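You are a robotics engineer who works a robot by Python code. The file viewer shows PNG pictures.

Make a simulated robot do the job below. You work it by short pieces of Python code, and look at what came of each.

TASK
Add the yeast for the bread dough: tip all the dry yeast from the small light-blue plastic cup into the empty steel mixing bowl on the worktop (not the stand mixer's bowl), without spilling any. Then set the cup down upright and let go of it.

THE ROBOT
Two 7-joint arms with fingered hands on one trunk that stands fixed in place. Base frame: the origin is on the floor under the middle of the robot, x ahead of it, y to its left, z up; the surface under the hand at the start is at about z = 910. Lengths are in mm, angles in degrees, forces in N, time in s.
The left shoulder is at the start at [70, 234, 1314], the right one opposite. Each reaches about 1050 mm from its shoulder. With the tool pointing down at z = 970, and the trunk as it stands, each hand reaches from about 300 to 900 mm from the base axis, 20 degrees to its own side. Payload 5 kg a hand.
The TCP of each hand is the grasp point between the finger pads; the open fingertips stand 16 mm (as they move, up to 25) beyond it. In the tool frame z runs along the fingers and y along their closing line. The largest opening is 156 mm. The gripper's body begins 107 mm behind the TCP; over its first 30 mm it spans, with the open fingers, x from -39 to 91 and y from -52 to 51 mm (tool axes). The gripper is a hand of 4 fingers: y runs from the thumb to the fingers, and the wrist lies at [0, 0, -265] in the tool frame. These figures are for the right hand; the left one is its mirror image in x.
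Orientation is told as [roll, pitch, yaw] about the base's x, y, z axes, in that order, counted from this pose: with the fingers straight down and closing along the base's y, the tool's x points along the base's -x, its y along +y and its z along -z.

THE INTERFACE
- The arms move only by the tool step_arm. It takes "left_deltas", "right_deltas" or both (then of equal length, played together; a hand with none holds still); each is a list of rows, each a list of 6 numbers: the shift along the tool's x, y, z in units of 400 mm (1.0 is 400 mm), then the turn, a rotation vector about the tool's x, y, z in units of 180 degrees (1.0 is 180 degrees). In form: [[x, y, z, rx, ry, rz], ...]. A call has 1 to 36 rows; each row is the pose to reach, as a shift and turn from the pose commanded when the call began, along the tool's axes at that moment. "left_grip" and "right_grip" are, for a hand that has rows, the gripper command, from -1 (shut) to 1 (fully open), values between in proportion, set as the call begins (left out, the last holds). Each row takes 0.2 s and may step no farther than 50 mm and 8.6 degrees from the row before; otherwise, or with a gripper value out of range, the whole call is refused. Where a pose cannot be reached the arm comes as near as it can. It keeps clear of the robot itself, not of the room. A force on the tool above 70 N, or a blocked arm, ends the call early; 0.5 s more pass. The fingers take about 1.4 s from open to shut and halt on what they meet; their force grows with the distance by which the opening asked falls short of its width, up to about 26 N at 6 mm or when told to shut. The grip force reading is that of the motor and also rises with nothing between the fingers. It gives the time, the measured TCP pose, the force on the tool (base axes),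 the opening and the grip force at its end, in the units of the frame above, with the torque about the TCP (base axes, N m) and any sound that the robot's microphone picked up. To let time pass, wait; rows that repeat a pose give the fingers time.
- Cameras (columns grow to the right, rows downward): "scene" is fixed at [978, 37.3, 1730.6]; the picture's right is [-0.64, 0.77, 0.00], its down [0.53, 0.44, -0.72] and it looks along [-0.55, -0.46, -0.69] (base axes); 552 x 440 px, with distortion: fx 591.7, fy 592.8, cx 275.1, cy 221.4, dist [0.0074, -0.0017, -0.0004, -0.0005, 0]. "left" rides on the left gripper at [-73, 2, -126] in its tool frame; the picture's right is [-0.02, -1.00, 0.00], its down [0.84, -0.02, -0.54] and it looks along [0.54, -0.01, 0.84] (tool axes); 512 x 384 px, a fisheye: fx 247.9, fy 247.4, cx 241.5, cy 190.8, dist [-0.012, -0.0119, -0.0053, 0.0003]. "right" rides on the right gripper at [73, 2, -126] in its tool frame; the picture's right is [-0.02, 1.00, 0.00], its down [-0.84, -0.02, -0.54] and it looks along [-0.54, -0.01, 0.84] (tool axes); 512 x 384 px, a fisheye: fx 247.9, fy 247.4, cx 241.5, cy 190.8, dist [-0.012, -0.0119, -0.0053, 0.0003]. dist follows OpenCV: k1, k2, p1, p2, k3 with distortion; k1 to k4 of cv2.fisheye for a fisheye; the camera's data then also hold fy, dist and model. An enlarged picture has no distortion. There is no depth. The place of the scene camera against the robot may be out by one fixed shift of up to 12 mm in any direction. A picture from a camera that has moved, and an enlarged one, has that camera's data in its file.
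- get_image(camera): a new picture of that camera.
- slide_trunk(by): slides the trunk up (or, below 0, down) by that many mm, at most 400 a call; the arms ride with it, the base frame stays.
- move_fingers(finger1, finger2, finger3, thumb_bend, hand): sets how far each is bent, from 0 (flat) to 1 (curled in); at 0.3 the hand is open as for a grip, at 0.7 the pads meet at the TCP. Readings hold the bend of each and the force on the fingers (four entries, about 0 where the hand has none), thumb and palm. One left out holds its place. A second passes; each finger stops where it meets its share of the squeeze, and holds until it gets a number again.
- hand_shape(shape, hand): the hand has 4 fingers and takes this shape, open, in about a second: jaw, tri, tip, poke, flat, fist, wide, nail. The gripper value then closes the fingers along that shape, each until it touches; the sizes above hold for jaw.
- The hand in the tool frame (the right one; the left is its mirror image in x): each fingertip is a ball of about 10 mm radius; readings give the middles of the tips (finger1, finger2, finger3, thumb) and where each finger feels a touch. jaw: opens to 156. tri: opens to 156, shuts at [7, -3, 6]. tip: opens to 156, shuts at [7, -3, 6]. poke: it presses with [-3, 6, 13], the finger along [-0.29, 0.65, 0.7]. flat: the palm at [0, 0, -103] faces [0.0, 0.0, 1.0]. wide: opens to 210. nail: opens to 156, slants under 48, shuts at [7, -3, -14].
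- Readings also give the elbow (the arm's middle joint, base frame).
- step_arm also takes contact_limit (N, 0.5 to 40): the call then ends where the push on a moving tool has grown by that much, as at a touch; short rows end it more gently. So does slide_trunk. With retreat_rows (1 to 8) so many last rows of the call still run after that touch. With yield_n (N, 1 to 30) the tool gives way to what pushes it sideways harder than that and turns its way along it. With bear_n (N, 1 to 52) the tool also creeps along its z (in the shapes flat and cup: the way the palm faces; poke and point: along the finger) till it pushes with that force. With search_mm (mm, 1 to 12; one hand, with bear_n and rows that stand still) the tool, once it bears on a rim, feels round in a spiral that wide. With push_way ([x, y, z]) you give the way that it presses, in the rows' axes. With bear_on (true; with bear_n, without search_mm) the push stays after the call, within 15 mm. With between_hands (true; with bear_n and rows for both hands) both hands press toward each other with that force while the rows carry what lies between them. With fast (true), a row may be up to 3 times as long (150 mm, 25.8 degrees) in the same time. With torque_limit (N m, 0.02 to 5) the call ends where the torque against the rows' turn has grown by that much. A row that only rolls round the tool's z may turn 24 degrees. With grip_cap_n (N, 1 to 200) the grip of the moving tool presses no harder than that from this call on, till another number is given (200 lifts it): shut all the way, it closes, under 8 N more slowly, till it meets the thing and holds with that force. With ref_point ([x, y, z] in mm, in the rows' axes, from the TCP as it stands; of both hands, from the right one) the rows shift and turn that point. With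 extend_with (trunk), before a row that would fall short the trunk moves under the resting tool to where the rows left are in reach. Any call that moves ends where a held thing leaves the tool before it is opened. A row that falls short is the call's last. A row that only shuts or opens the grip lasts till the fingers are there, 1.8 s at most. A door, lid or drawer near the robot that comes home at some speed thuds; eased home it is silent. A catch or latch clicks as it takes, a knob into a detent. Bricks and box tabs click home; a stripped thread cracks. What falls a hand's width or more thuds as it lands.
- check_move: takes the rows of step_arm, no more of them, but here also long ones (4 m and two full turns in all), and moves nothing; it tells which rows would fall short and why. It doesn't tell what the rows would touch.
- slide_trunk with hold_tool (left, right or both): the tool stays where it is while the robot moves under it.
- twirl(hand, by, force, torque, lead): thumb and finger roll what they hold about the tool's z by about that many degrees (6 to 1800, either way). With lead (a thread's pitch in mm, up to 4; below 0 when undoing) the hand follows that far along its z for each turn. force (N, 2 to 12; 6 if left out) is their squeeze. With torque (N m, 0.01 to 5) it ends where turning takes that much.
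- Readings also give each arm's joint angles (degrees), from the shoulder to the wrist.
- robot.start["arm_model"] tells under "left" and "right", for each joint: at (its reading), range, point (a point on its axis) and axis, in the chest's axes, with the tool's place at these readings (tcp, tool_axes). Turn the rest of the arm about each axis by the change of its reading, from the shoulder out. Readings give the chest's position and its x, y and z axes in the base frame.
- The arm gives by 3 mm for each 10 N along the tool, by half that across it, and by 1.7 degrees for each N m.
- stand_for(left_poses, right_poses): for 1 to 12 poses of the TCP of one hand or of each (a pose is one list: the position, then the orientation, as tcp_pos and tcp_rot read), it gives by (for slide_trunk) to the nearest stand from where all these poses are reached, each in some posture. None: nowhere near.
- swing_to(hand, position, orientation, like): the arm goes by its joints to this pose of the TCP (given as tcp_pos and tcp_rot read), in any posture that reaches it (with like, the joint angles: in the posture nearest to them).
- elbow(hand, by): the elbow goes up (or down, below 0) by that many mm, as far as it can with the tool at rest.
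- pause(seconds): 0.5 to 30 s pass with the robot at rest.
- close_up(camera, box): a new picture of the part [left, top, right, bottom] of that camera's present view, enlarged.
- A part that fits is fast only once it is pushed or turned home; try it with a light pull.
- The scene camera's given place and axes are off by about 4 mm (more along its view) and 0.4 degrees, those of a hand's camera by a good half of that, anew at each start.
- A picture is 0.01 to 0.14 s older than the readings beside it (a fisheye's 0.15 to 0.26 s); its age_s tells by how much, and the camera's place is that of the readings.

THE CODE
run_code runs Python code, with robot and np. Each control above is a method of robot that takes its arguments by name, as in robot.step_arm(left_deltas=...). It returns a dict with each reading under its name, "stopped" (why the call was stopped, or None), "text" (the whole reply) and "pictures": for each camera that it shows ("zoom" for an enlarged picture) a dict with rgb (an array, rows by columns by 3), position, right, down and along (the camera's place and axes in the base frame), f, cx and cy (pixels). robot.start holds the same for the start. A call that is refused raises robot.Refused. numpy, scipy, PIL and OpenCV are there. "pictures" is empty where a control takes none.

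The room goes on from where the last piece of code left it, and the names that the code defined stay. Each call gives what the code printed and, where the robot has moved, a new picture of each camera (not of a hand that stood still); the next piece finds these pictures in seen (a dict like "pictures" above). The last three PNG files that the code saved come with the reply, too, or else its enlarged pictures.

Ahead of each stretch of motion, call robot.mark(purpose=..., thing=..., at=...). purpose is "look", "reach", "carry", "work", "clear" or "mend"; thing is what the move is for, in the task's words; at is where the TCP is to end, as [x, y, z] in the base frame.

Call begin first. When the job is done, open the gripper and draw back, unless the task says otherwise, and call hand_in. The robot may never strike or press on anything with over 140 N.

Request:
begin()

```text
The code runs in /workdir/runs/start0.
clock: 0.0
left_tcp_pos: [574.1, -70.3, 1344.3]
left_tcp_rot: [-0.1, 0.0, -0.1]
left_force: [-0.3, -0.3, 0.1]
left_torque: [0.03, -0.01, -0.01]
left_width: 155.7
left_grasp_force: 0.1
left_shape: jaw
left_bend: [0.3, 0.3, 0.3, 0.3]
left_finger forces: [0.0, 0.1, 0.0, 0.1, 0.0, 0.1]
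left_fingertips: [[-21.8, 88.0, 5.2], [21.7, 88.0, 6.6], [22.1, -87.7, 5.8], [-21.6, -88.0, 5.8]]
left_joint angles: [107.9, 11.6, -74.3, 65.1, -81.1, 114.4, -32.0]
left_elbow: [403.6, 271.1, 1426.8]
right_tcp_pos: [459.9, -481.1, 1303.3]
right_tcp_rot: [0.0, -0.1, -0.1]
right_force: [-0.3, -0.4, -0.3]
right_torque: [0.01, 0.02, 0.01]
right_width: 155.8
right_grasp_force: 0.0
right_shape: jaw
right_bend: [0.3, 0.3, 0.3, 0.3]
right_finger forces: [0.1, 0.1, 0.1, 0.1, 0.1, 0.0]
right_fingertips: [[22.1, 86.5, 6.2], [-22.0, 86.5, 5.9], [-22.4, -86.8, 5.9], [21.6, -87.2, 5.5]]
right_joint angles: [15.8, 104.5, 6.8, 96.3, -72.5, 110.6, 98.3]
right_elbow: [76.6, -573.0, 1411.6]
trunk travel left (down, up): [-700.0, 240.0]
chest position: [0.8, -1.2, 1315.0]
chest axes: [[1.0, 0.0002, -0.0002], [-0.0002, 1.0, 0.0002], [0.0002, -0.0002, 1.0]]
at 0 s; pictures: scene, right, left
```

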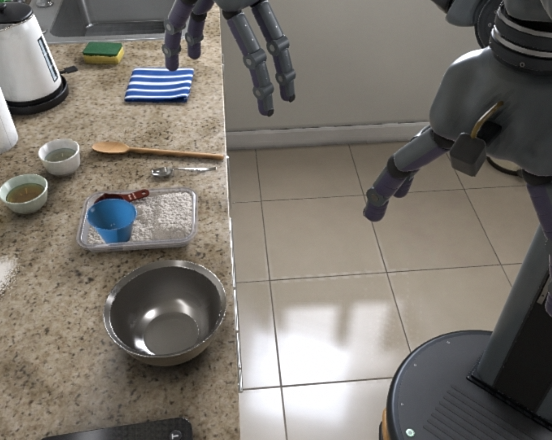

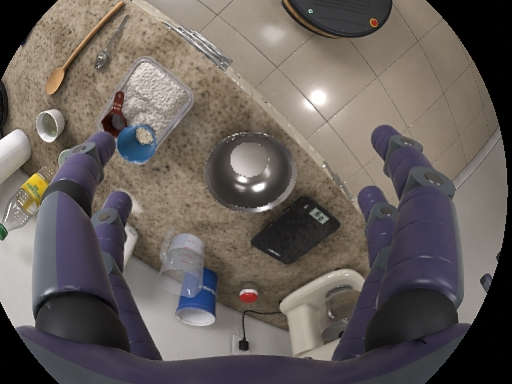

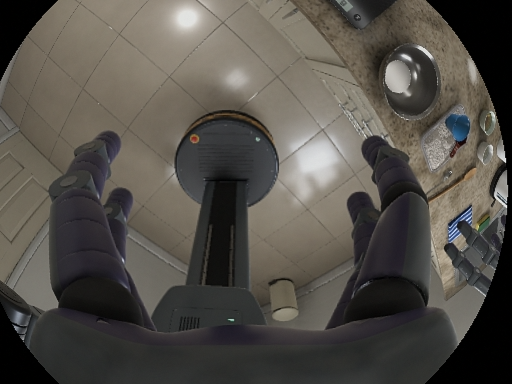

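```python
print(robot.start.keys())
for k,v in robot.start['pictures'].items():
    print(k,{a:(b if a!='rgb' else b.shape) for a,b in v.items()})
print(robot.start['arm_model'])
r=robot.close_up(camera='scene',box=[60,160,220,280])
r2=robot.close_up(camera='right',box=[85,45,215,175])
r3=robot.close_up(camera='left',box=[400,80,510,190])
```

```text
dict_keys(['stopped', 'text', 'clock', 'left_tcp_pos', 'left_tcp_rot', 'left_force', 'left_torque', 'left_width', 'left_grasp_force', 'left_shape', 'left_bend', 'left_finger forces', 'left_fingertips', 'left_joint angles', 'left_elbow', 'right_tcp_pos', 'right_tcp_rot', 'right_force', 'right_torque', 'right_width', 'right_grasp_force', 'right_shape', 'right_bend', 'right_finger forces', 'right_fingertips', 'right_joint angles', 'right_elbow', 'trunk travel left (down, up)', 'chest position', 'chest axes', 'pictures', 'arm_model'])
scene {'position': array([ 978. ,   37.3, 1730.6]), 'right': array([-0.6429,  0.7659,  0.    ]), 'down': array([ 0.5295,  0.4444, -0.7226]), 'along': array([-0.5535, -0.4646, -0.6913]), 'f': 591.7, 'cx': 275.1, 'cy': 221.4, 'fy': 592.8, 'dist': array([ 0.0074, -0.0017, -0.0004, -0.0005,  0.    ]), 'model': 'radial', 'age_s': 0.073, 'rgb': (440, 552, 3)}
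right {'position': array([ 387.1, -478.4, 1430.5]), 'right': array([ 2.390e-02,  9.997e-01, -4.000e-04]), 'down': array([ 0.8385, -0.0198,  0.5445]), 'along': array([ 0.5443, -0.0134, -0.8387]), 'f': 247.9, 'cx': 241.5, 'cy': 190.8, 'fy': 247.4, 'dist': array([-0.012 , -0.0119, -0.0053,  0.0003]), 'model': 'fisheye', 'age_s': 0.169, 'rgb': (384, 512, 3)}
left {'position': array([ 646.2,  -68.8, 1471.2]), 'right': array([ 0.0251, -0.9997, -0.0012]), 'down': array([-0.8379, -0.0217,  0.5454]), 'along': array([-0.5452, -0.0127, -0.8382]), 'f': 247.9, 'cx': 241.5, 'cy': 190.8, 'fy': 247.4, 'dist': array([-0.012 , -0.0119, -0.0053,  0.0003]), 'model': 'fisheye', 'age_s': 0.212, 'rgb': (384, 512, 3)}
{'left': {'at': [107.91, 11.56, -74.34, 65.14, -81.12, 114.43, -32.03], 'range': [[-66.0, 170.0], [-23.0, 147.0], [-147.0, 147.0], [2.0, 144.0], [-164.0, 164.0], [-115.0, 115.0], [-172.0, 172.0]], 'point': [[69.8, 157.3, 0.1], [69.8, 233.9, 0.0], [168.1, 255.0, 31.8], [400.7, 273.4, 116.3], [492.4, 188.0, 176.9], [573.7, -69.7, 295.8], [573.7, -69.7, 240.8]], 'axis': [[0.0, -1.0, 0.0002], [-0.3076, 0.0002, 0.9515], [-0.9322, -0.2005, -0.3013], [0.3477, -0.2646, -0.8995], [-0.4831, 0.7716, -0.4138], [0.8476, 0.5306, -0.0001], [-0.0001, 0.0003, 1.0]], 'slides': [False, False, False, False, False, False, False], 'tcp': [573.7, -69.8, 31.2], 'tool_axes': [[-1.0, -0.0004, -0.0001], [-0.0004, 1.0, -0.0003], [0.0001, -0.0003, -1.0]]}, 'right': {'at': [15.78, 104.52, 6.8, 96.26, -72.52, 110.6, 98.28], 'range': [[-66.0, 170.0], [-23.0, 147.0], [-147.0, 147.0], [2.0, 144.0], [-164.0, 164.0], [-115.0, 115.0], [-172.0, 172.0]], 'point': [[69.8, -156.7, 0.1], [69.8, -233.3, 0.1], [62.6, -335.3, 25.6], [76.2, -572.5, 97.5], [202.5, -585.7, 154.3], [458.9, -479.7, 255.4], [458.9, -479.7, 200.4]],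 'axis': [[0.0, -1.0, 0.0002], [-0.9623, -0.0001, -0.2721], [-0.0682, -0.968, 0.2415], [-0.3755, 0.2492, 0.8927], [0.9262, 0.1351, 0.3519], [-0.1442, 0.9895, -0.0003], [0.0002, -0.0003, -1.0]], 'slides': [False, False, False, False, False, False, False], 'tcp': [458.9, -479.8, -9.2], 'tool_axes': [[-1.0, -0.0003, -0.0002], [-0.0003, 1.0, -0.0003], [0.0002, -0.0003, -1.0]]}}
at 0 s; pictures: 002_zoom.png, 003_zoom.png, 004_zoom.png
```

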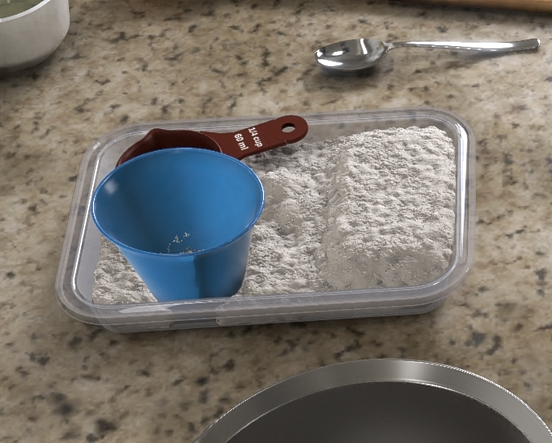

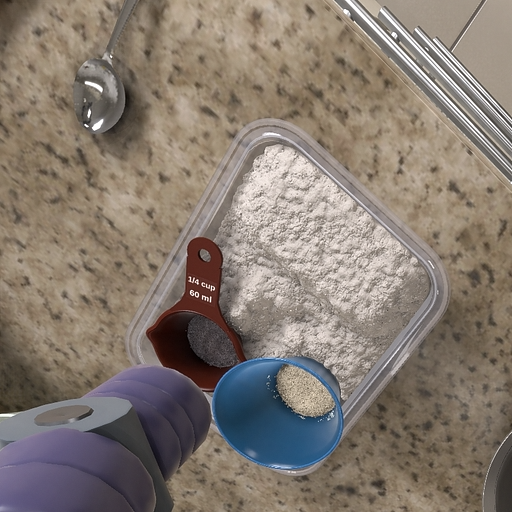

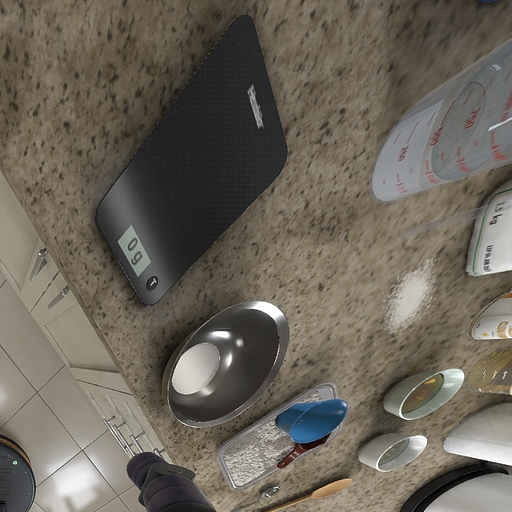

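```python
for x in (r,r2,r3):
    print({a:(b if a!='rgb' else b.shape) for a,b in x['pictures']['zoom'].items()})
zs=robot.close_up(camera='scene',box=[70,175,162,255])['pictures']['zoom']
zr=robot.close_up(camera='right',box=[92,88,177,173])['pictures']['zoom']
zl=robot.close_up(camera='left',box=[425,100,490,165])['pictures']['zoom']
for x in (zs,zr,zl):
    print({a:(b if a!='rgb' else b.shape) for a,b in x.items()})
```

```text
{'position': array([ 978. ,   37.3, 1730.6]), 'right': array([-0.6429,  0.7659,  0.    ]), 'down': array([ 0.5295,  0.4444, -0.7226]), 'along': array([-0.5535, -0.4646, -0.6913]), 'f': 2045.1, 'cx': 742.4, 'cy': 226.1, 'age_s': 0.073, 'rgb': (443, 552, 3)}
{'position': array([ 387.1, -478.4, 1430.5]), 'right': array([ 2.390e-02,  9.997e-01, -4.000e-04]), 'down': array([ 0.8385, -0.0198,  0.5445]), 'along': array([ 0.5443, -0.0134, -0.8387]), 'f': 658.6, 'cx': 582.4, 'cy': 548.8, 'age_s': 0.169, 'rgb': (512, 512, 3)}
{'position': array([ 646.2,  -68.8, 1471.2]), 'right': array([ 0.0251, -0.9997, -0.0012]), 'down': array([-0.8379, -0.0217,  0.5454]), 'along': array([-0.5452, -0.0127, -0.8382]), 'f': 239.2, 'cx': -1.1, 'cy': 512.7, 'age_s': 0.212, 'rgb': (512, 512, 3)}
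{'position': array([ 978. ,   37.3, 1730.6]), 'right': array([-0.6429,  0.7659,  0.    ]), 'down': array([ 0.5295,  0.4444, -0.7226]), 'along': array([-0.5535, -0.4646, -0.6913]), 'f': 3285.0, 'cx': 1158.3, 'cy': 256.7, 'age_s': 0.073, 'rgb': (443, 552, 3)}
{'position': array([ 387.1, -478.4, 1430.5]), 'right': array([ 2.390e-02,  9.997e-01, -4.000e-04]), 'down': array([ 0.8385, -0.0198,  0.5445]), 'along': array([ 0.5443, -0.0134, -0.8387]), 'f': 1053.9, 'cx': 793.2, 'cy': 568.1, 'age_s': 0.169, 'rgb': (512, 512, 3)}
{'position': array([ 646.2,  -68.8, 1471.2]), 'right': array([ 0.0251, -0.9997, -0.0012]), 'down': array([-0.8379, -0.0217,  0.5454]), 'along': array([-0.5452, -0.0127, -0.8382]), 'f': 521.1, 'cx': -487.1, 'cy': 473.0, 'age_s': 0.212, 'rgb': (512, 512, 3)}
at 0 s; pictures: 005_zoom.png, 006_zoom.png, 007_zoom.png
```

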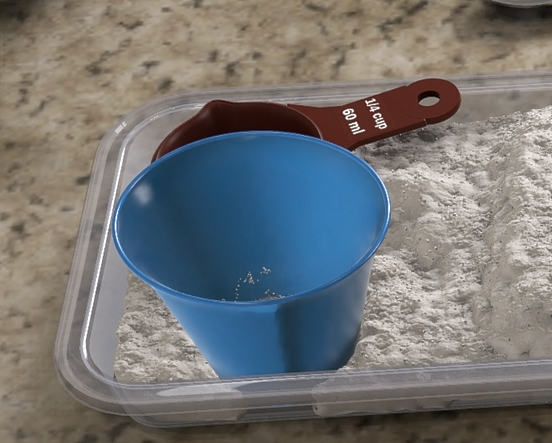

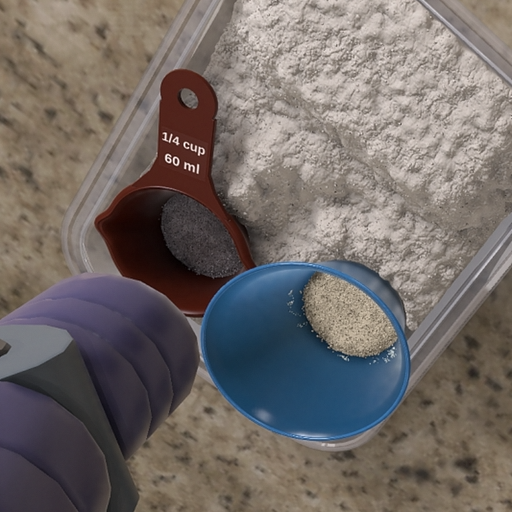

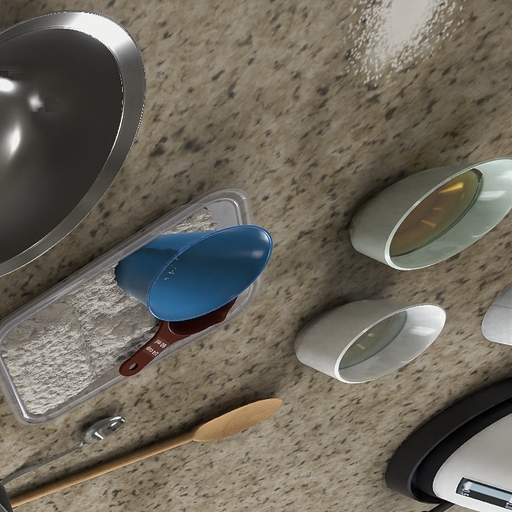

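```python
import cv2
from PIL import Image
from scipy.optimize import least_squares
from scipy.spatial.transform import Rotation as Rot
def ray(c,u,v):
    fy=c.get('fy',c['f'])
    x=(u-c['cx'])/c['f']; y=(v-c['cy'])/fy
    if 'dist' in c:
        K=np.array([[c['f'],0,c['cx']],[0,fy,c['cy']],[0,0,1]])
        p=np.array([[[u,v]]],float)
        if c['model']=='fisheye':
            x,y=cv2.fisheye.undistortPoints(p,K,np.array(c['dist']))[0,0]
        else:
            x,y=cv2.undistortPoints(p,K,np.array(c['dist']))[0,0]
    d=x*np.array(c['right'])+y*np.array(c['down'])+np.array(c['along'])
    return d/np.linalg.norm(d)
def proj(c,P):
    P=np.atleast_2d(P)-c['position']
    X=P@c['right'];Y=P@c['down'];Z=P@c['along']
    fy=c.get('fy',c['f'])
    if 'dist' in c and c['model']=='fisheye':
        r=np.hypot(X,Y);th=np.arctan2(r,Z);k=c['dist']
        td=th*(1+k[0]*th**2+k[1]*th**4+k[2]*th**6+k[3]*th**8)
        return np.c_[c['cx']+c['f']*td*X/r,c['cy']+fy*td*Y/r]
    x=X/Z;y=Y/Z
    if 'dist' in c:
        k1,k2,p1,p2,k3=c['dist'];r2=x*x+y*y;s=1+k1*r2+k2*r2**2
        x,y=x*s+2*p1*x*y+p2*(r2+2*x*x),y*s+p1*(r2+2*y*y)+2*p2*x*y
    return np.c_[c['cx']+c['f']*x,c['cy']+fy*y]
def onz(c,u,v,z):
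    d=ray(c,u,v);p=np.array(c['position']);return p+d*(z-p[2])/d[2]
def tri(obs):
    A=np.zeros((3,3));b=np.zeros(3)
    for c,u,v in obs:
        d=ray(c,u,v);M=np.eye(3)-np.outer(d,d);A+=M;b+=M@c['position']
    p=np.linalg.solve(A,b)
    return p,[np.linalg.norm(np.cross(p-c['position'],ray(c,u,v))).round(1) for c,u,v in obs]
def fitcirc(obs,x0):
    def f(x):
        return [np.linalg.norm(onz(c,u,v,x[2])[:2]-x[:2])-x[3] for c,pts in obs for u,v in pts]
    s=least_squares(f,x0);return s.x.round(1),s.fun.round(1)
ps=[(114,228),(130,181),(180,147),(255,131),(330,141),(376,170),(391,208),(375,251),(320,289),(245,305),(170,293),(130,266)]
pr=[(201,338),(215,297),(250,270),(295,262),(345,276),(390,311),(410,365),(395,410),(360,435),(318,441),(265,427),(220,388)]
pl=[(148,303),(157,277),(190,247),(225,229),(255,225),(272,241),(263,269),(230,299),(195,316),(165,320)]
print(fitcirc([(zs,ps),(zr,pr),(zl,pl)],[450,-700,970,40]))
print(fitcirc([(zs,ps),(zr,pr)],[450,-700,970,40]))
print(fitcirc([(zl,pl),(zr,pr)],[450,-700,970,40]))
print('hole of red handle',tri([(zs,429,98),(zr,189,98),(zl,133,367)]))
print('spout',tri([(zs,213,101),(zr,96,221)]))
zbs=robot.close_up(camera='scene',box=[90,245,240,380])['pictures']['zoom']
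zbr=robot.close_up(camera='right',box=[195,115,310,230])['pictures']['zoom']
zall=robot.close_up(camera='right',box=[20,20,330,330])['pictures']['zoom']
```

```text
(array([ 558.1, -702.9,  981.7,   44. ]), array([ 6.6, 11.3, 10.4,  5.7,  0.7, -1.8, -3.1, -4. , -6.1, -6.7, -3.4,
        1.4, -0.1, -3.4, -4.5, -2.6,  0.1,  3.4,  3.5,  1.4, -0. , -0.1,
        1.3,  1.2,  9.2,  9.3,  2.4, -2.4, -5.1, -6.9, -7.2, -8.5, -4.8,
        2.8]))
(array([ 559.2, -701.9,  987.5,   44. ]), array([ 4.3,  7. ,  5.1,  0.2, -3.2, -3.1, -1.8, -0.6, -1.3, -2.2, -1.2,
        1.2, -1.8, -3. , -2.2,  0.7,  3.4,  6. ,  4.5,  0.4, -2.9, -4.1,
       -3.1, -2.2]))
(array([ 558.4, -700.7,  978.8,   43.6]), array([ 5.5,  4.2, -2.5, -5.3, -4.8, -2.5, -0.8, -2.7, -1.9,  2.3,  3.9,
       -0.5, -3.3, -3.2, -2. ,  0.5,  0.8, -0.1,  0.2,  1.9,  4.8,  5.5]))
hole of red handle (array([ 456.45702026, -739.97460547,  944.37427323]), [np.float64(6.3), np.float64(2.0), np.float64(5.2)])
spout (array([ 508.70145641, -799.62015546,  947.28965775]), [np.float64(3.6), np.float64(3.6)])
at 0 s; pictures: 008_zoom.png, 009_zoom.png, 010_zoom.png
```

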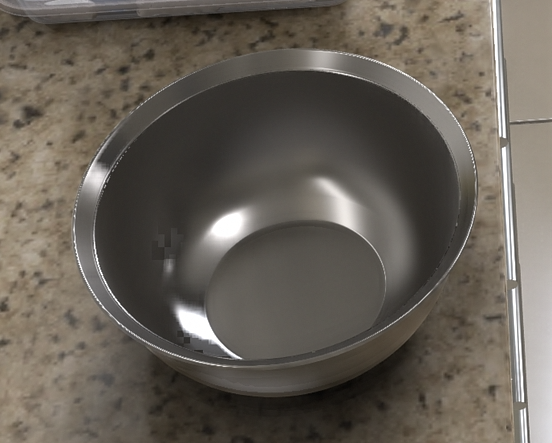

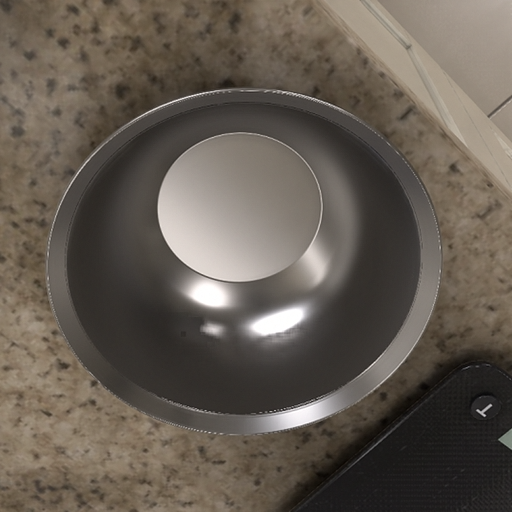

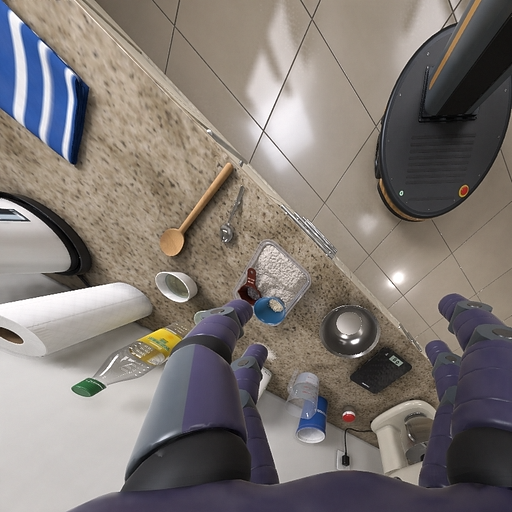

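```python
def circ_at(c,pts,z):
    P=np.array([onz(c,u,v,z)[:2] for u,v in pts])
    s=least_squares(lambda x:np.linalg.norm(P-x[:2],axis=1)-x[2],[*P.mean(0),40]);return s.x.round(1),s.fun.round(1)
for z in (970,980,990):
    for n,c,p in (('s',zs,ps),('r',zr,pr),('l',zl,pl)): print(z,n,*circ_at(c,p,z))
bs=[(74,225),(93,160),(150,98),(220,62),(300,48),(380,62),(445,105),(477,180),(455,260),(390,327),(300,363),(200,366),(120,329),(85,280)]
br=[(47,270),(70,185),(135,118),(240,88),(340,110),(410,170),(442,260),(420,345),(350,410),(255,435),(160,413),(80,352)]
for z in (980,990,1000):
    for n,c,p in (('s',zbs,bs),('r',zbr,br)): print('bowl',z,n,*circ_at(c,p,z))
print(fitcirc([(zbs,bs),(zbr,br)],[650,-450,990,100]))
bbs=[(205,298),(225,253),(290,224),(355,232),(385,280),(375,318)]
bbr=[(158,208),(185,152),(240,132),(300,157),(322,208),(297,262),(240,282),(180,260)]
print(fitcirc([(zbs,bbs),(zbr,bbr)],[650,-450,910,50]))
for z in (910,915):
    for n,c,p in (('s',zbs,bbs),('r',zbr,bbr)): print('bowl bottom',z,n,*circ_at(c,p,z))
S=robot.start['pictures']
def ortho(c,z,x0=250,x1=1050,y0=-1150,y1=-150,s=1.0):
    xs=np.arange(x1,x0,-s);ys=np.arange(y1,y0,-s)
    X,Y=np.meshgrid(xs,ys,indexing='ij')
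    uv=proj(c,np.c_[X.ravel(),Y.ravel(),np.full(X.size,z)]).astype(np.float32)
    im=cv2.remap(c['rgb'],uv[:,0].reshape(X.shape),uv[:,1].reshape(X.shape),cv2.INTER_CUBIC)
    for x in range(int(np.ceil(x0/100))*100,x1,100):
        r_=int((x1-x)/s);cv2.line(im,(0,r_),(im.shape[1],r_),(255,255,0),1);cv2.putText(im,f'x{x}',(2,r_-2),0,0.4,(255,0,0),1)
    for y in range(int(np.ceil(y0/100))*100,y1,100):
        c_=int((y1-y)/s);cv2.line(im,(c_,0),(c_,im.shape[0]),(255,255,0),1);cv2.putText(im,f'y{y}',(c_+2,12),0,0.4,(255,0,0),1)
    return im
Image.fromarray(ortho(S['right'],910)).save('o_r.png')
Image.fromarray(ortho(S['scene'],910)).save('o_s.png')
Image.fromarray(ortho(S['left'],910)).save('o_l.png')
```

```text
970 s [ 551.  -722.6   45.3] [ 0.7  3.2  1.8 -1.7 -2.9 -1.   1.3  2.7  1.3 -1.3 -2.5 -1.5]
970 r [ 564.2 -707.    45.2] [ 1.8 -1.2 -2.5 -1.3  0.4  2.6  1.7 -1.  -2.2 -1.6  1.   2.3]
970 l [ 553.7 -709.6   43.5] [ 2.7  2.5 -2.1 -2.6 -0.5  2.2  2.8 -1.4 -3.1 -0.4]
980 s [ 556.6 -712.6   44.7] [ 0.7  3.2  1.8 -1.7 -2.9 -1.   1.2  2.7  1.3 -1.3 -2.5 -1.5]
980 r [ 560.4 -702.1   44.2] [ 1.8 -1.2 -2.4 -1.3  0.4  2.6  1.6 -0.9 -2.2 -1.5  1.   2.2]
980 l [ 555.6 -696.8   42.6] [ 2.7  2.4 -2.1 -2.6 -0.5  2.2  2.7 -1.4 -3.1 -0.4]
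990 s [ 562.2 -702.6   44.1] [ 0.7  3.1  1.8 -1.7 -2.8 -1.   1.2  2.7  1.3 -1.2 -2.5 -1.5]
990 r [ 556.5 -697.1   43.2] [ 1.7 -1.2 -2.4 -1.2  0.4  2.5  1.6 -0.9 -2.1 -1.5  0.9  2.2]
990 l [ 557.4 -684.    41.7] [ 2.6  2.4 -2.  -2.5 -0.4  2.1  2.7 -1.4 -3.  -0.4]
bowl 980 s [ 637.6 -477.3   97.4] [-0.6 -0.4 -0.3  0.2  0.8  0.2 -0.1 -0.2 -0.7 -0.1 -0.1  1.2  0.8 -0.6]
bowl 980 r [ 643.7 -464.4   97.1] [ 1.2  0.7  1.3  0.6 -0.9 -2.2 -0.8  1.5  2.1  1.  -3.  -1.6]
bowl 990 s [ 642.1 -470.4   96.1] [-0.6 -0.4 -0.3  0.2  0.8  0.2 -0.1 -0.2 -0.7 -0.1 -0.1  1.1  0.8 -0.6]
bowl 990 r [ 638.  -464.7   94.9] [ 1.2  0.7  1.3  0.6 -0.9 -2.1 -0.8  1.4  2.1  1.  -2.9 -1.5]
bowl 1000 s [ 646.6 -463.6   94.8] [-0.6 -0.4 -0.3  0.2  0.8  0.2 -0.1 -0.2 -0.7 -0.1 -0.1  1.1  0.8 -0.6]
bowl 1000 r [ 632.3 -465.    92.8] [ 1.2  0.7  1.3  0.5 -0.8 -2.1 -0.8  1.4  2.   0.9 -2.9 -1.5]
(array([ 640.3, -467.8,  989.9,   95.8]), array([ 2.8,  3.1,  2.7,  2.3,  1.6, -0.3, -2. , -3. , -3.4, -2. , -0.9,
        1.9,  2.8,  2.3, -2.5, -1.5,  0.9,  1.9,  1.7,  0.9,  1.8,  2.6,
        1.3, -1.8, -7.2, -6.1]))
(array([ 640.7, -468.2,  913.3,   45.1]), array([ 3.4,  3.8, -0.7, -0.9, -2.8, -3.2, -2.8,  0.1,  2.3,  2.5,  2.4,
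        1.2, -2.1, -3.3]))
bowl bottom 910 s [ 641.6 -472.7   45.5] [-0.1  0.9 -1.5  0.9  0.2 -0.5]
bowl bottom 910 r [ 640.4 -465.6   45.3] [-0.3  0.3  0.4 -0.6 -0.2  0.7 -0.3 -0. ]
bowl bottom 915 s [ 643.6 -469.6   45.2] [-0.1  0.9 -1.5  0.9  0.2 -0.5]
bowl bottom 915 r [ 638.  -465.7   44.9] [-0.3  0.3  0.4 -0.6 -0.2  0.6 -0.2 -0. ]
at 0 s; pictures: o_r.png, o_s.png, o_l.png
```

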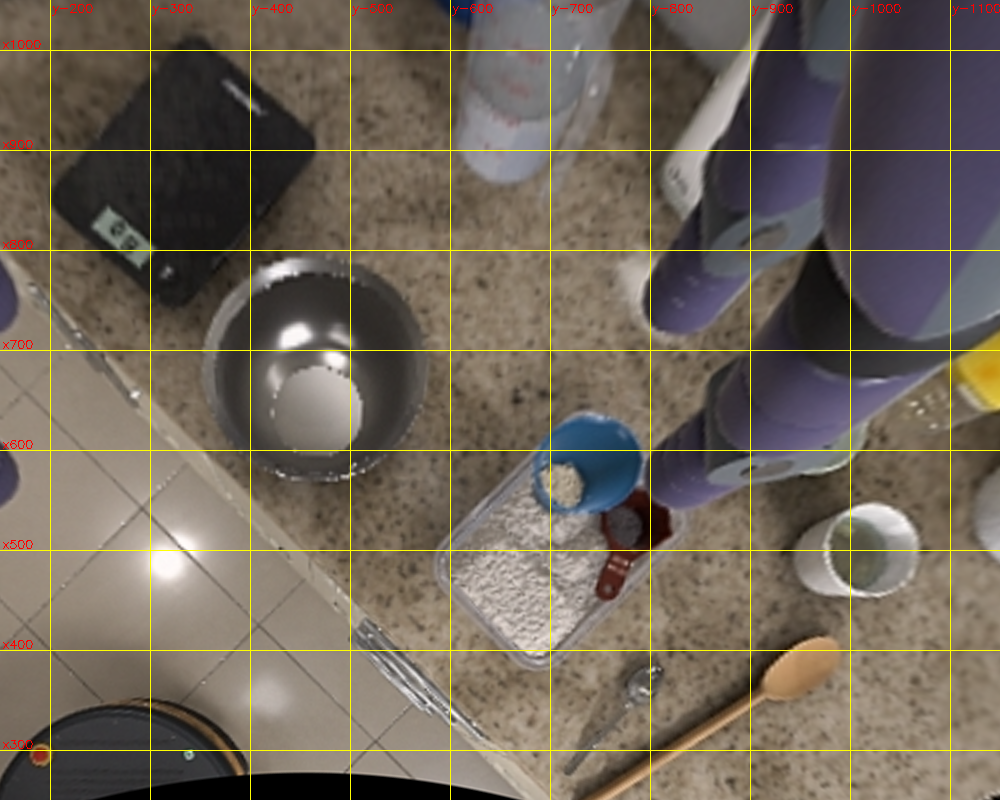

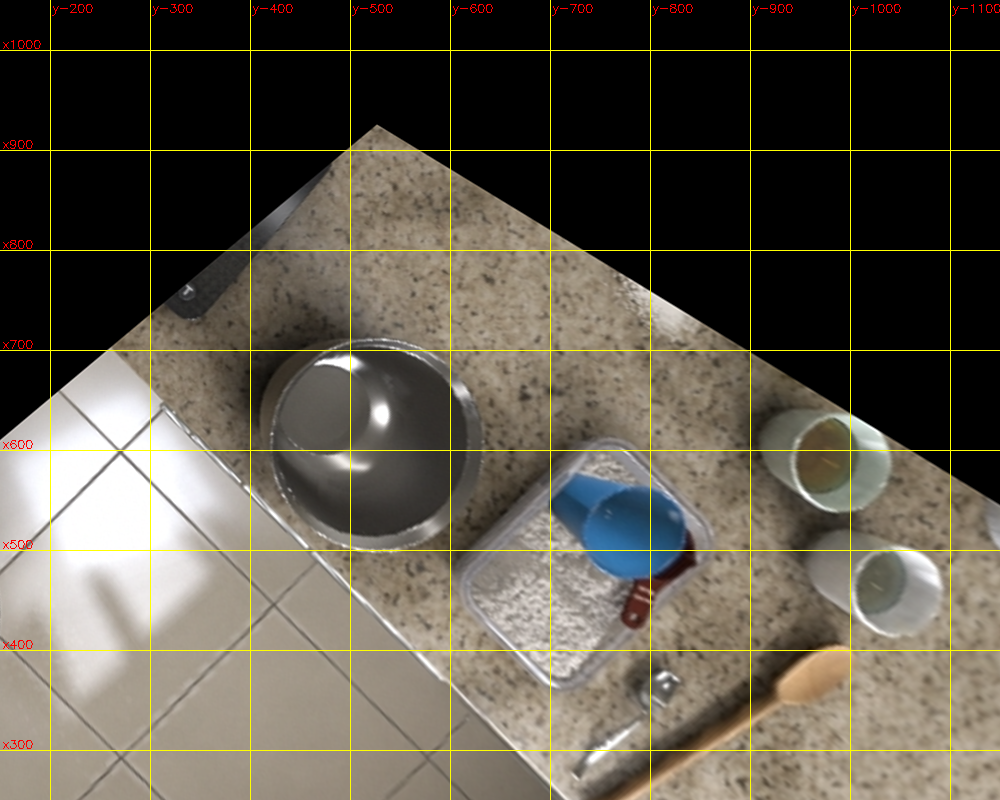

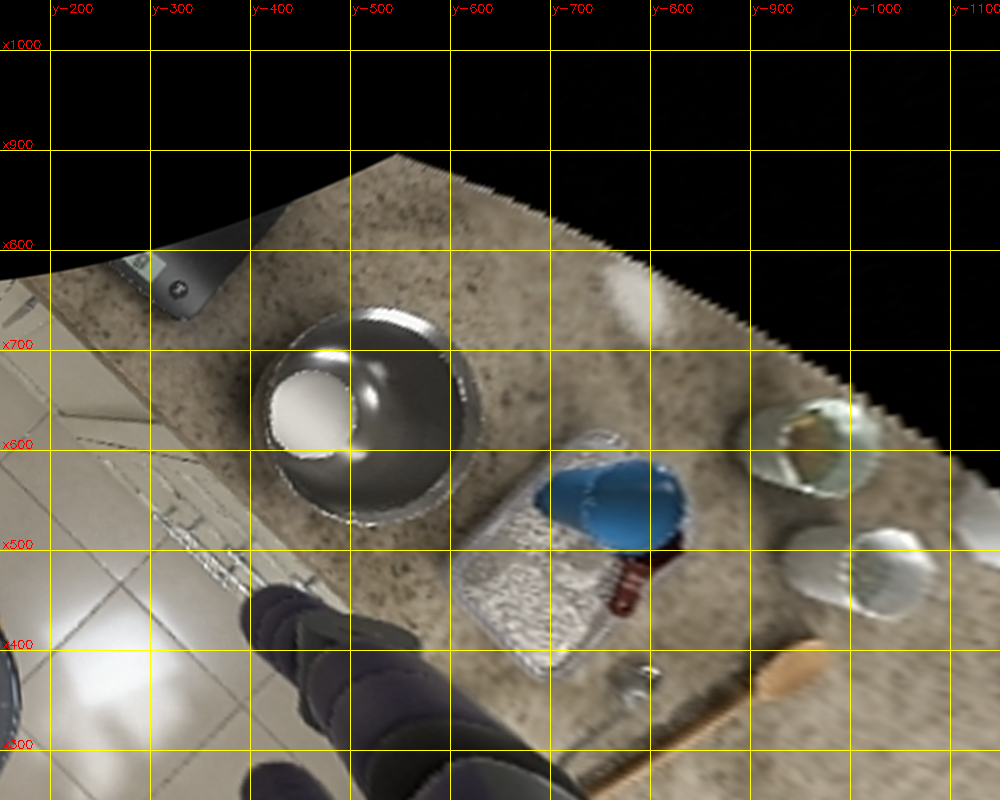

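```python
def onplane(c,u,v,p0,n):
    d=ray(c,u,v);p=np.array(c['position']);return p+d*((p0-p)@n)/(d@n)
obs=[(zs,ps),(zr,pr),(zl,pl)]
def f_t(x):
    n=np.array([x[4],x[5],1.]);n/=np.linalg.norm(n);res=[]
    for i,(c,pts) in enumerate(obs):
        p0=x[:3]+np.r_[x[6+2*i:8+2*i],0]
        res+=[np.linalg.norm(onplane(c,u,v,p0,n)-p0)-x[3] for u,v in pts]
    return np.r_[res,x[6:8]*0.05,x[8:]*0.15]
s=least_squares(f_t,[558,-702,980,44,0,0]+[0]*6);print(s.x.round(2),s.fun.round(1))
def f_e(x):
    res=[]
    for i,(c,pts) in enumerate(obs):
        p0=x[:3]+np.r_[x[6+2*i:8+2*i],0]
        for u,v in pts:
            d=onz(c,u,v,p0[2])-p0;a=np.arctan2(d[1],d[0])
            res.append(np.linalg.norm(d)-x[3]-x[4]*np.cos(2*a)-x[5]*np.sin(2*a))
    return np.r_[res,x[6:8]*0.05,x[8:]*0.15]
s=least_squares(f_e,[558,-702,980,44,0,0]+[0]*6);print(s.x.round(2),s.fun.round(1))
zl2=robot.close_up(camera='left',box=[440,108,476,144])['pictures']['zoom']
zr2=robot.close_up(camera='right',box=[112,115,166,169])['pictures']['zoom']
zs2=robot.close_up(camera='scene',box=[76,188,148,252])['pictures']['zoom']
```

```text
[ 5.5888e+02 -7.1761e+02  9.6021e+02  4.4850e+01 -8.0000e-02  5.0000e-02
 -1.3520e+01 -1.4540e+01  8.7300e+00  5.8900e+00 -7.2200e+00 -4.2700e+00] [ 1.   1.8  1.1  0.2  0.7  1.4  1.4  1.4  0.7  0.6  0.9  1.   2.5  0.1
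 -1.7 -1.6 -0.6  2.   2.3  0.5 -1.3 -1.8 -0.1  1.7 -1.1 -0.9 -2.4 -1.6
 -0.9 -1.3 -0.9 -2.  -2.  -1.  -0.7 -0.7  1.3  0.9 -1.1 -0.6]
[ 5.5842e+02 -7.0737e+02  9.7191e+02  4.4510e+01 -2.1000e+00 -1.7400e+00
 -6.2800e+00 -1.3280e+01  5.0200e+00  1.2700e+00 -4.3200e+00  2.1000e-01] [-0.2  1.1  0.9  0.4  0.5  0.3  0.2  0.7  0.6  0.8  0.7 -0.   1.   0.6
  0.7  0.6 -0.2  0.4  0.5  0.8  1.   0.4  0.1  0.  -0.9 -1.  -2.5 -1.1
 -0.5 -1.1 -0.9 -2.2 -1.6 -0.6 -0.3 -0.7  0.8  0.2 -0.6  0. ]
at 0 s; pictures: 011_zoom.png, 012_zoom.png, 013_zoom.png
```

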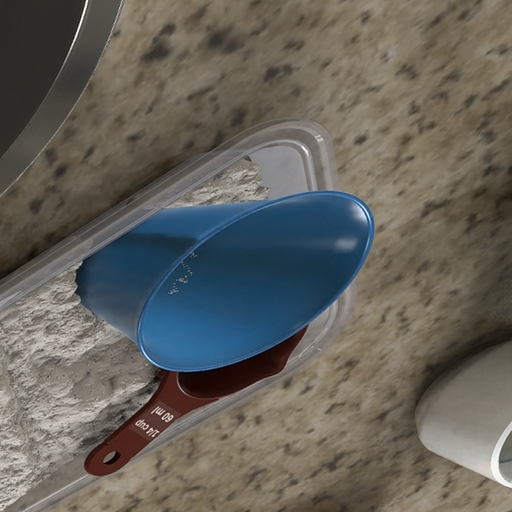

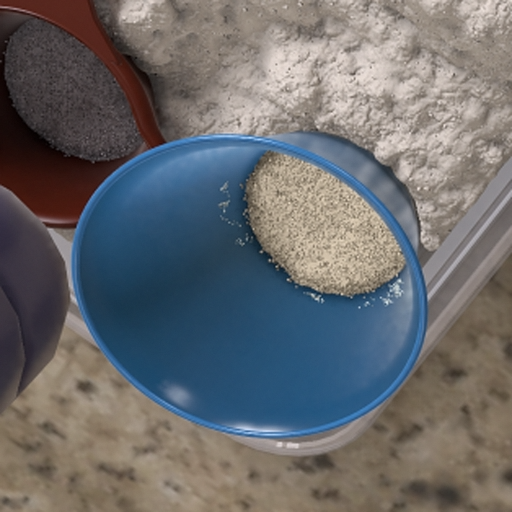

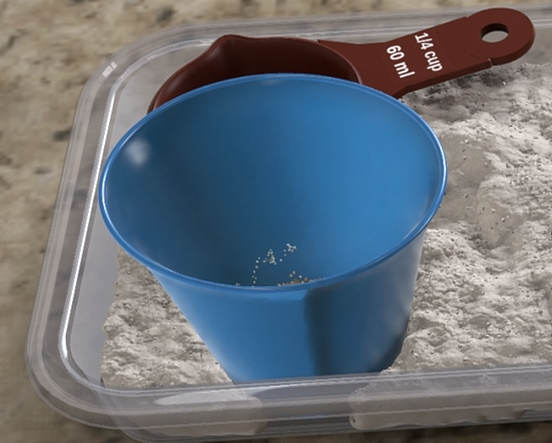

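```python
Zs=robot.close_up(camera='scene',box=[66,160,206,272])['pictures']['zoom']
Zr=robot.close_up(camera='right',box=[95,50,205,172])['pictures']['zoom']
Zl=robot.close_up(camera='left',box=[418,100,482,176])['pictures']['zoom']
def orth(c,z,x0,x1,y0,y1,s):
    xs=np.arange(x1,x0,-s);ys=np.arange(y1,y0,-s)
    X,Y=np.meshgrid(xs,ys,indexing='ij')
    uv=proj(c,np.c_[X.ravel(),Y.ravel(),np.full(X.size,z)]).astype(np.float32)
    return cv2.remap(c['rgb'],uv[:,0].reshape(X.shape),uv[:,1].reshape(X.shape),cv2.INTER_CUBIC)
def hp(im):
    g=cv2.cvtColor(im,cv2.COLOR_RGB2GRAY).astype(np.float32);return cv2.GaussianBlur(g,(0,0),1.5)-cv2.GaussianBlur(g,(0,0),8)
for (cx,cy) in [(640,-640),(660,-700),(545,-590),(410,-775),(430,-860),(690,-620),(760,-620)]:
    out=[]
    T=hp(orth(S['right'],910,cx-25,cx+25,cy-25,cy+25,0.5))
    for n in ('scene','left'):
        I=hp(orth(S[n],910,cx-45,cx+45,cy-45,cy+45,0.5))
        m=cv2.matchTemplate(I,T,cv2.TM_CCOEFF_NORMED);i,j=np.unravel_index(m.argmax(),m.shape)
        out.append((n,-(i-40)*.5,-(j-40)*.5,round(float(m.max()),2)))
    print(cx,cy,out)
```

```text
640 -640 [('scene', np.float64(3.0), np.float64(-8.0), 0.82), ('left', np.float64(-3.5), np.float64(8.0), 0.36)]
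660 -700 [('scene', np.float64(3.0), np.float64(-7.5), 0.87), ('left', np.float64(-2.5), np.float64(11.0), 0.81)]
545 -590 [('scene', np.float64(20.0), np.float64(14.5), 0.52), ('left', np.float64(15.0), np.float64(-8.0), 0.21)]
410 -775 [('scene', np.float64(1.0), np.float64(-9.0), 0.41), ('left', np.float64(3.0), np.float64(12.5), 0.42)]
430 -860 [('scene', np.float64(1.5), np.float64(-10.0), 0.89), ('left', np.float64(3.0), np.float64(14.0), 0.68)]
690 -620 [('scene', np.float64(3.5), np.float64(-7.0), 0.77), ('left', np.float64(-1.5), np.float64(9.0), 0.25)]
760 -620 [('scene', np.float64(4.0), np.float64(-6.5), 0.84), ('left', np.float64(-4.5), np.float64(10.0), 0.91)]
at 0 s; pictures: 014_zoom.png, 015_zoom.png, 016_zoom.png
```

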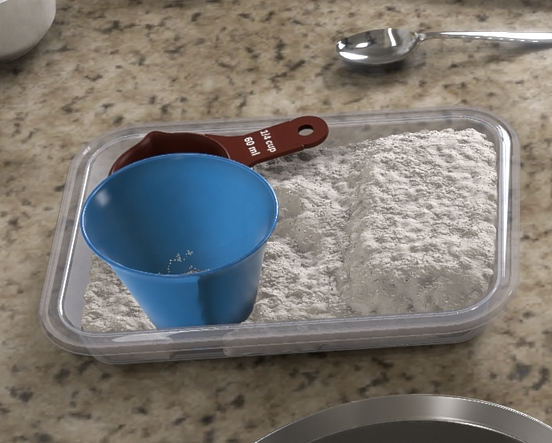

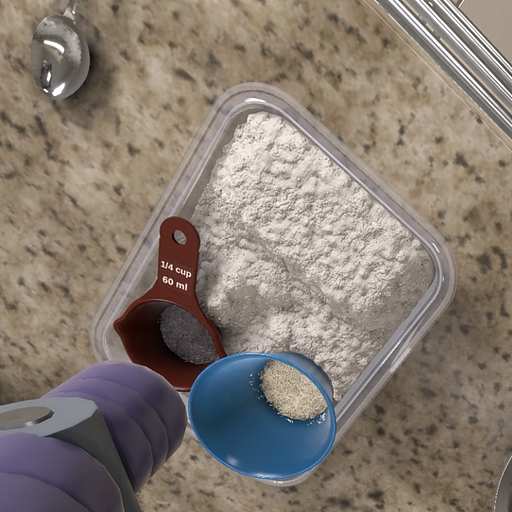

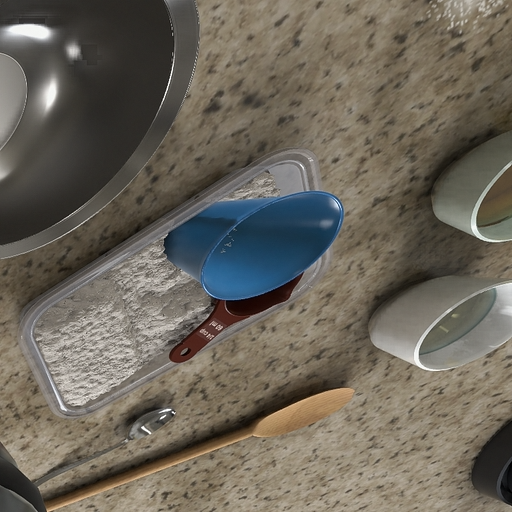

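```python
def sh(c,d):
    c=dict(c);c['position']=np.array(c['position'])-np.array(d);return c
ds=[2.3,-8.3,0];dl=[-0.5,12,0]
cs=lambda c:sh(c,ds);cl=lambda c:sh(c,dl)
print('hole',tri([(cs(zs),429,98),(zr,189,98),(cl(zl),133,367)]))
print('spout',tri([(cs(zs),213,101),(zr,96,221)]))
obs=[(cs(zs),ps),(zr,pr),(cl(zl),pl)]
def f_e(x):
    res=[]
    for i,(c,pts) in enumerate(obs):
        for u,v in pts:
            d=onz(c,u,v,x[2])-x[:3];a=np.arctan2(d[1],d[0])
            res.append(np.linalg.norm(d)-x[3]-x[4]*np.cos(2*a)-x[5]*np.sin(2*a))
    return res
s=least_squares(f_e,[558,-702,980,44,0,0]);print(s.x.round(2),s.fun.round(1))
print(fitcirc([(cs(zbs),bs),(zbr,br)],[650,-450,990,100]))
def grid(im,x0,x1,y0,y1,s,st=50):
    im=im.copy()
    for x in range(int(np.ceil(x0/st))*st,x1,st):
        r_=int((x1-x)/s);cv2.line(im,(0,r_),(im.shape[1],r_),(255,255,0),1);cv2.putText(im,f'x{x}',(2,r_-2),0,0.4,(255,0,0),1)
    for y in range(int(np.ceil(y0/st))*st,y1,st):
        c_=int((y1-y)/s);cv2.line(im,(c_,0),(c_,im.shape[0]),(255,255,0),1);cv2.putText(im,f'y{y}',(c_+2,12),0,0.4,(255,0,0),1)
    return im
B=(370,640,-850,-570,0.6)
for z in (935,950):
    Image.fromarray(np.hstack([grid(orth(c,z,*B),*B) for c in (cs(Zs),Zr,cl(Zl))])).save(f't{z}.png')
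```

```text
hole (array([ 457.25686811, -734.89338534,  950.87315322]), [np.float64(0.8), np.float64(0.7), np.float64(1.4)])
spout (array([ 506.81004177, -795.39420462,  947.85696272]), [np.float64(0.1), np.float64(0.1)])
[ 557.76 -698.61  986.87   43.31   -2.06   -1.7 ] [-0.2  0.5 -0.1 -0.5  0.1  0.4  1.   2.   2.2  2.3  1.8  0.6  0.8  0.5
  0.6  0.5 -0.4  0.1  0.2  0.5  0.7  0.1 -0.2 -0.2 -1.8 -2.6 -3.9 -2.
 -0.8 -0.4  0.4 -0.9 -0.7 -0.4]
(array([ 639.1, -464.2,  987.6,   95.9]), array([-0.7, -0.5, -0.2,  0.4,  1.3,  0.9,  0.8,  0.8,  0.2,  0.7,  0.4,
        1.5,  0.9, -0.7,  1.2,  0.4,  0.7, -0.3, -1.8, -3.2, -1.7,  0.7,
        1.6,  0.8, -2.9, -1.5]))
at 0 s; pictures: t935.png, t950.png
```

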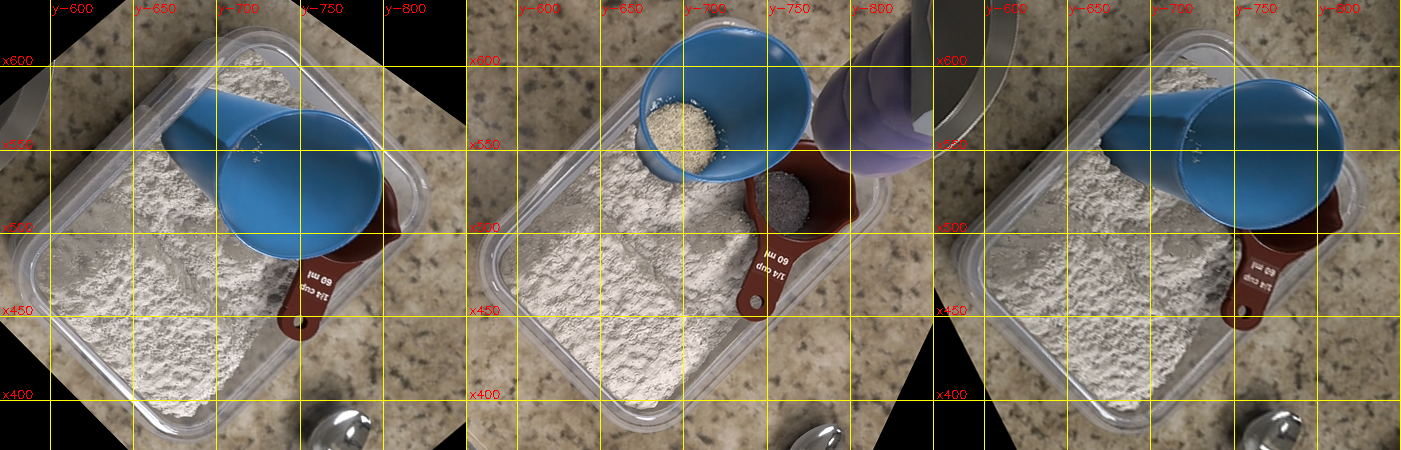

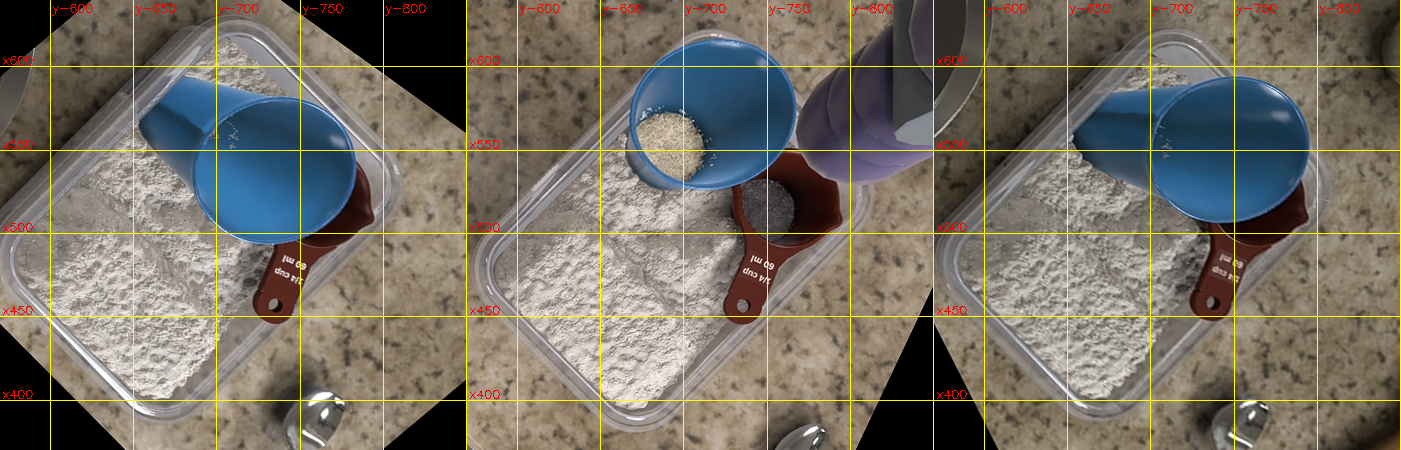

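```python
AM=robot.start['arm_model']['right']
q0=np.array(AM['at']);PT=np.array(AM['point']);AX=np.array(AM['axis']);AX/=np.linalg.norm(AX,axis=1)[:,None];RG=np.array(AM['range'])
chest=np.array(robot.start['chest position'])
T0=np.array(AM['tcp']);R0=np.array(AM['tool_axes']).T
def fk(q,ch=chest):
    R=np.eye(3);t=np.zeros(3);pts=[];ax=[]
    for i in range(7):
        pts.append(R@PT[i]+t+ch);ax.append(R@AX[i])
        Ri=Rot.from_rotvec(AX[i]*np.radians(q[i]-q0[i])).as_matrix()
        t=t+R@(PT[i]-Ri@PT[i]);R=R@Ri
    return R@T0+t+ch,R@R0,np.array(pts),np.array(ax)
def ik(p,R,q,it=60,ch=chest):
    q=q.copy()
    for k in range(it):
        pp,RR,pts,ax=fk(q,ch)
        e=np.r_[(p-pp)/300,Rot.from_matrix(R@RR.T).as_rotvec()]
        if np.linalg.norm(e)<1e-4 and k>2:break
        J=np.vstack([np.cross(ax,pp-pts).T/300,ax.T])
        m=np.minimum(q-RG[:,0],RG[:,1]-q);w=np.clip(m/25,0.02,1)
        W=np.diag(w)
        dq=W@J.T@np.linalg.solve(J@W@J.T+1e-4*np.eye(6),e)
        dq=np.degrees(dq);dq*=min(1,10/max(1e-9,abs(dq).max()))
        q=np.clip(q+dq,RG[:,0],RG[:,1])
    return q,np.linalg.norm(e)
RD=np.diag([-1.,1,-1])
def rpy2R(r):return Rot.from_euler('xyz',r,degrees=True).as_matrix()@RD
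def R2rpy(R):return Rot.from_matrix(R@RD.T).as_euler('xyz',degrees=True)
def Rz(a):return Rot.from_euler('z',a,degrees=True).as_matrix()
def Ry(a):return Rot.from_euler('y',a,degrees=True).as_matrix()
def Rg(psi,e):return Rz(psi)@Ry(-(90-e))@RD
print(Rg(0,60).round(2))
def seg(p0,Ra,p1,Rb,n):
    rv=Rot.from_matrix(Rb@Ra.T).as_rotvec()
    return [(p0+(p1-p0)*t,Rot.from_rotvec(rv*t).as_matrix()@Ra) for t in np.arange(1,n+1)/n]
pS,RS=np.array(robot.start['right_tcp_pos']),rpy2R(robot.start['right_tcp_rot'])
cup=np.array([558,-699,986.]);bowl=np.array([639,-464,988.])
def run(path,q):
    Q=[];E=0
    for p,R in path:
        q,e=ik(p,R,q);Q.append(q);E=max(E,e)
    return np.array(Q),E
for psi,dy in [(-70,-30),(-70,-60),(-70,-90),(-90,-30),(-90,-60),(-110,-30),(-50,-90),(20,60),(20,100),(45,60),(45,90),(70,30),(70,60),(90,30)]:
    e=63;Rgr=Rg(psi,e);pg=cup-[0,0,20]-Rgr[:,2]*14
    path=seg(pS,RS,pg+[0,0,80],Rgr,10)+seg(pg+[0,0,80],Rgr,pg,Rgr,2)
    f=Rz(psi)@[1,0,0];lip=cup+f*45;lipT=Rgr.T@(lip-pg)
    path+=seg(pg,Rgr,pg+[0,0,100],Rgr,2)
    l0=lip+[0,0,100];l1=bowl+[0,0,35]
    for t in np.arange(1,17)/16:
        R=Rz(psi+dy*t)@Ry(128*t)@Rz(-psi)@Rgr
        l=l0+(l1-l0)*min(1,t*1.6)
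        path.append((l-R@lipT,R))
    Q,E=run(path,q0)
    print(psi,dy,'err',round(E,3),'grasp',Q[11].round(),'end',Q[-1].round(),'margin',np.minimum(Q-RG[:,0],RG[:,1]-Q).min(0).round(),'len',abs(np.diff(np.vstack([q0,Q]),axis=0)).sum().round(),'elbow',fk(Q[-1])[2][3].round())
```

```text
[[-0.87  0.    0.5 ]
 [ 0.    1.    0.  ]
 [-0.5   0.   -0.87]]
-70 -30 err 0.148 grasp [  33.   90.  -43.   87. -115.   71.  163.] end [  63.   47. -137.   19.   54.  115.  146.] margin [90. 45. 10. 17. 49.  0.  6.] len 836.0 elbow [ 289. -476. 1179.]
-70 -60 err 0.194 grasp [  33.   90.  -43.   87. -115.   71.  163.] end [  35.    5.   74.   65. -114.  115.  172.] margin [90. 28. 73. 45. 42.  0.  0.] len 665.0 elbow [ 277. -298. 1036.]
-70 -90 err 0.299 grasp [  33.   90.  -43.   87. -115.   71.  163.] end [  49.  -20.  100.   97. -131.  108.  167.] margin [90.  3. 47. 45.  3.  0.  0.] len 792.0 elbow [ 326. -145. 1089.]
-90 -30 err 0.204 grasp [  14.   70.   -5.   83. -138.   94.  172.] end [ 30.  17.  57.  51. -98. 115. 172.] margin [80. 40. 90. 46. 26.  0.  0.] len 615.0 elbow [ 251. -366. 1042.]
-90 -60 err 0.313 grasp [  14.   70.   -5.   83. -138.   94.  172.] end [  45.  -12.   94.   88. -129.  114.  171.] margin [80. 11. 53. 46.  1.  0.  0.] len 706.0 elbow [ 319. -191. 1068.]
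-110 -30 err 0.334 grasp [  23.   50.    7.   77. -164.  110.  172.] end [  40.   -4.   85.   77. -124.  115.  172.] margin [87. 19. 62. 46.  0.  0.  0.] len 615.0 elbow [ 301. -241. 1048.]
-50 -90 err 0.0 grasp [  38.   98.  -53.   90. -106.   57.  143.] end [ 29.  90. -75.  93.  48.  65. 116.] margin [92. 41. 71. 45. 58.  4.  0.] len 928.0 elbow [  92. -586. 1293.]
20 60 err 0.22 grasp [ 50.  98. -74.  73. -53.  52.  31.] end [  97.   12. -147.   57. -119.  115.   42.] margin [66. 35.  0. 48. 45.  0. 77.] len 817.0 elbow [ 419. -289. 1327.]
20 100 err 0.076 grasp [ 50.  98. -74.  73. -53.  52.  31.] end [ 107.   32. -147.  103. -156.  115.   51.] margin [62. 40.  0. 41.  8.  0. 77.] len 845.0 elbow [ 373. -405. 1381.]
45 60 err 0.115 grasp [ 45.  89. -64.  58. -51.  70.   3.] end [ 105.   22. -147.   88. -137.  115.   52.] margin [62. 43.  0. 48. 27.  0. 80.] len 821.0 elbow [ 399. -349. 1375.]
45 90 err 0.217 grasp [ 45.  89. -64.  58. -51.  70.   3.] end [ 113.   38. -147.  116. -164.  112.   54.] margin [56. 43.  0. 28.  0.  3. 80.] len 873.0 elbow [ 347. -434. 1405.]
70 30 err 0.129 grasp [ 47.  73. -45.  37. -74.  92. -22.] end [ 104.   19. -147.   82. -132.  115.   51.] margin [63. 42.  0. 35. 23.  0. 82.] len 873.0 elbow [ 405. -335. 1370.]
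70 60 err 0.112 grasp [ 47.  73. -45.  37. -74.  92. -22.] end [ 110.   37. -147.  112. -164.  115.   51.] margin [58. 46.  0. 31.  0.  0. 82.] len 884.0 elbow [ 353. -433. 1390.]
90 30 err 0.076 grasp [  65.   59.  -41.   13. -102.  105.  -49.] end [ 107.   32. -147.  103. -156.  115.   51.] margin [63. 48.  0. 11.  0.  0. 85.] len 1045.0 elbow [ 373. -405. 1381.]
at 0 s; pictures: none, as the robot has not moved
```

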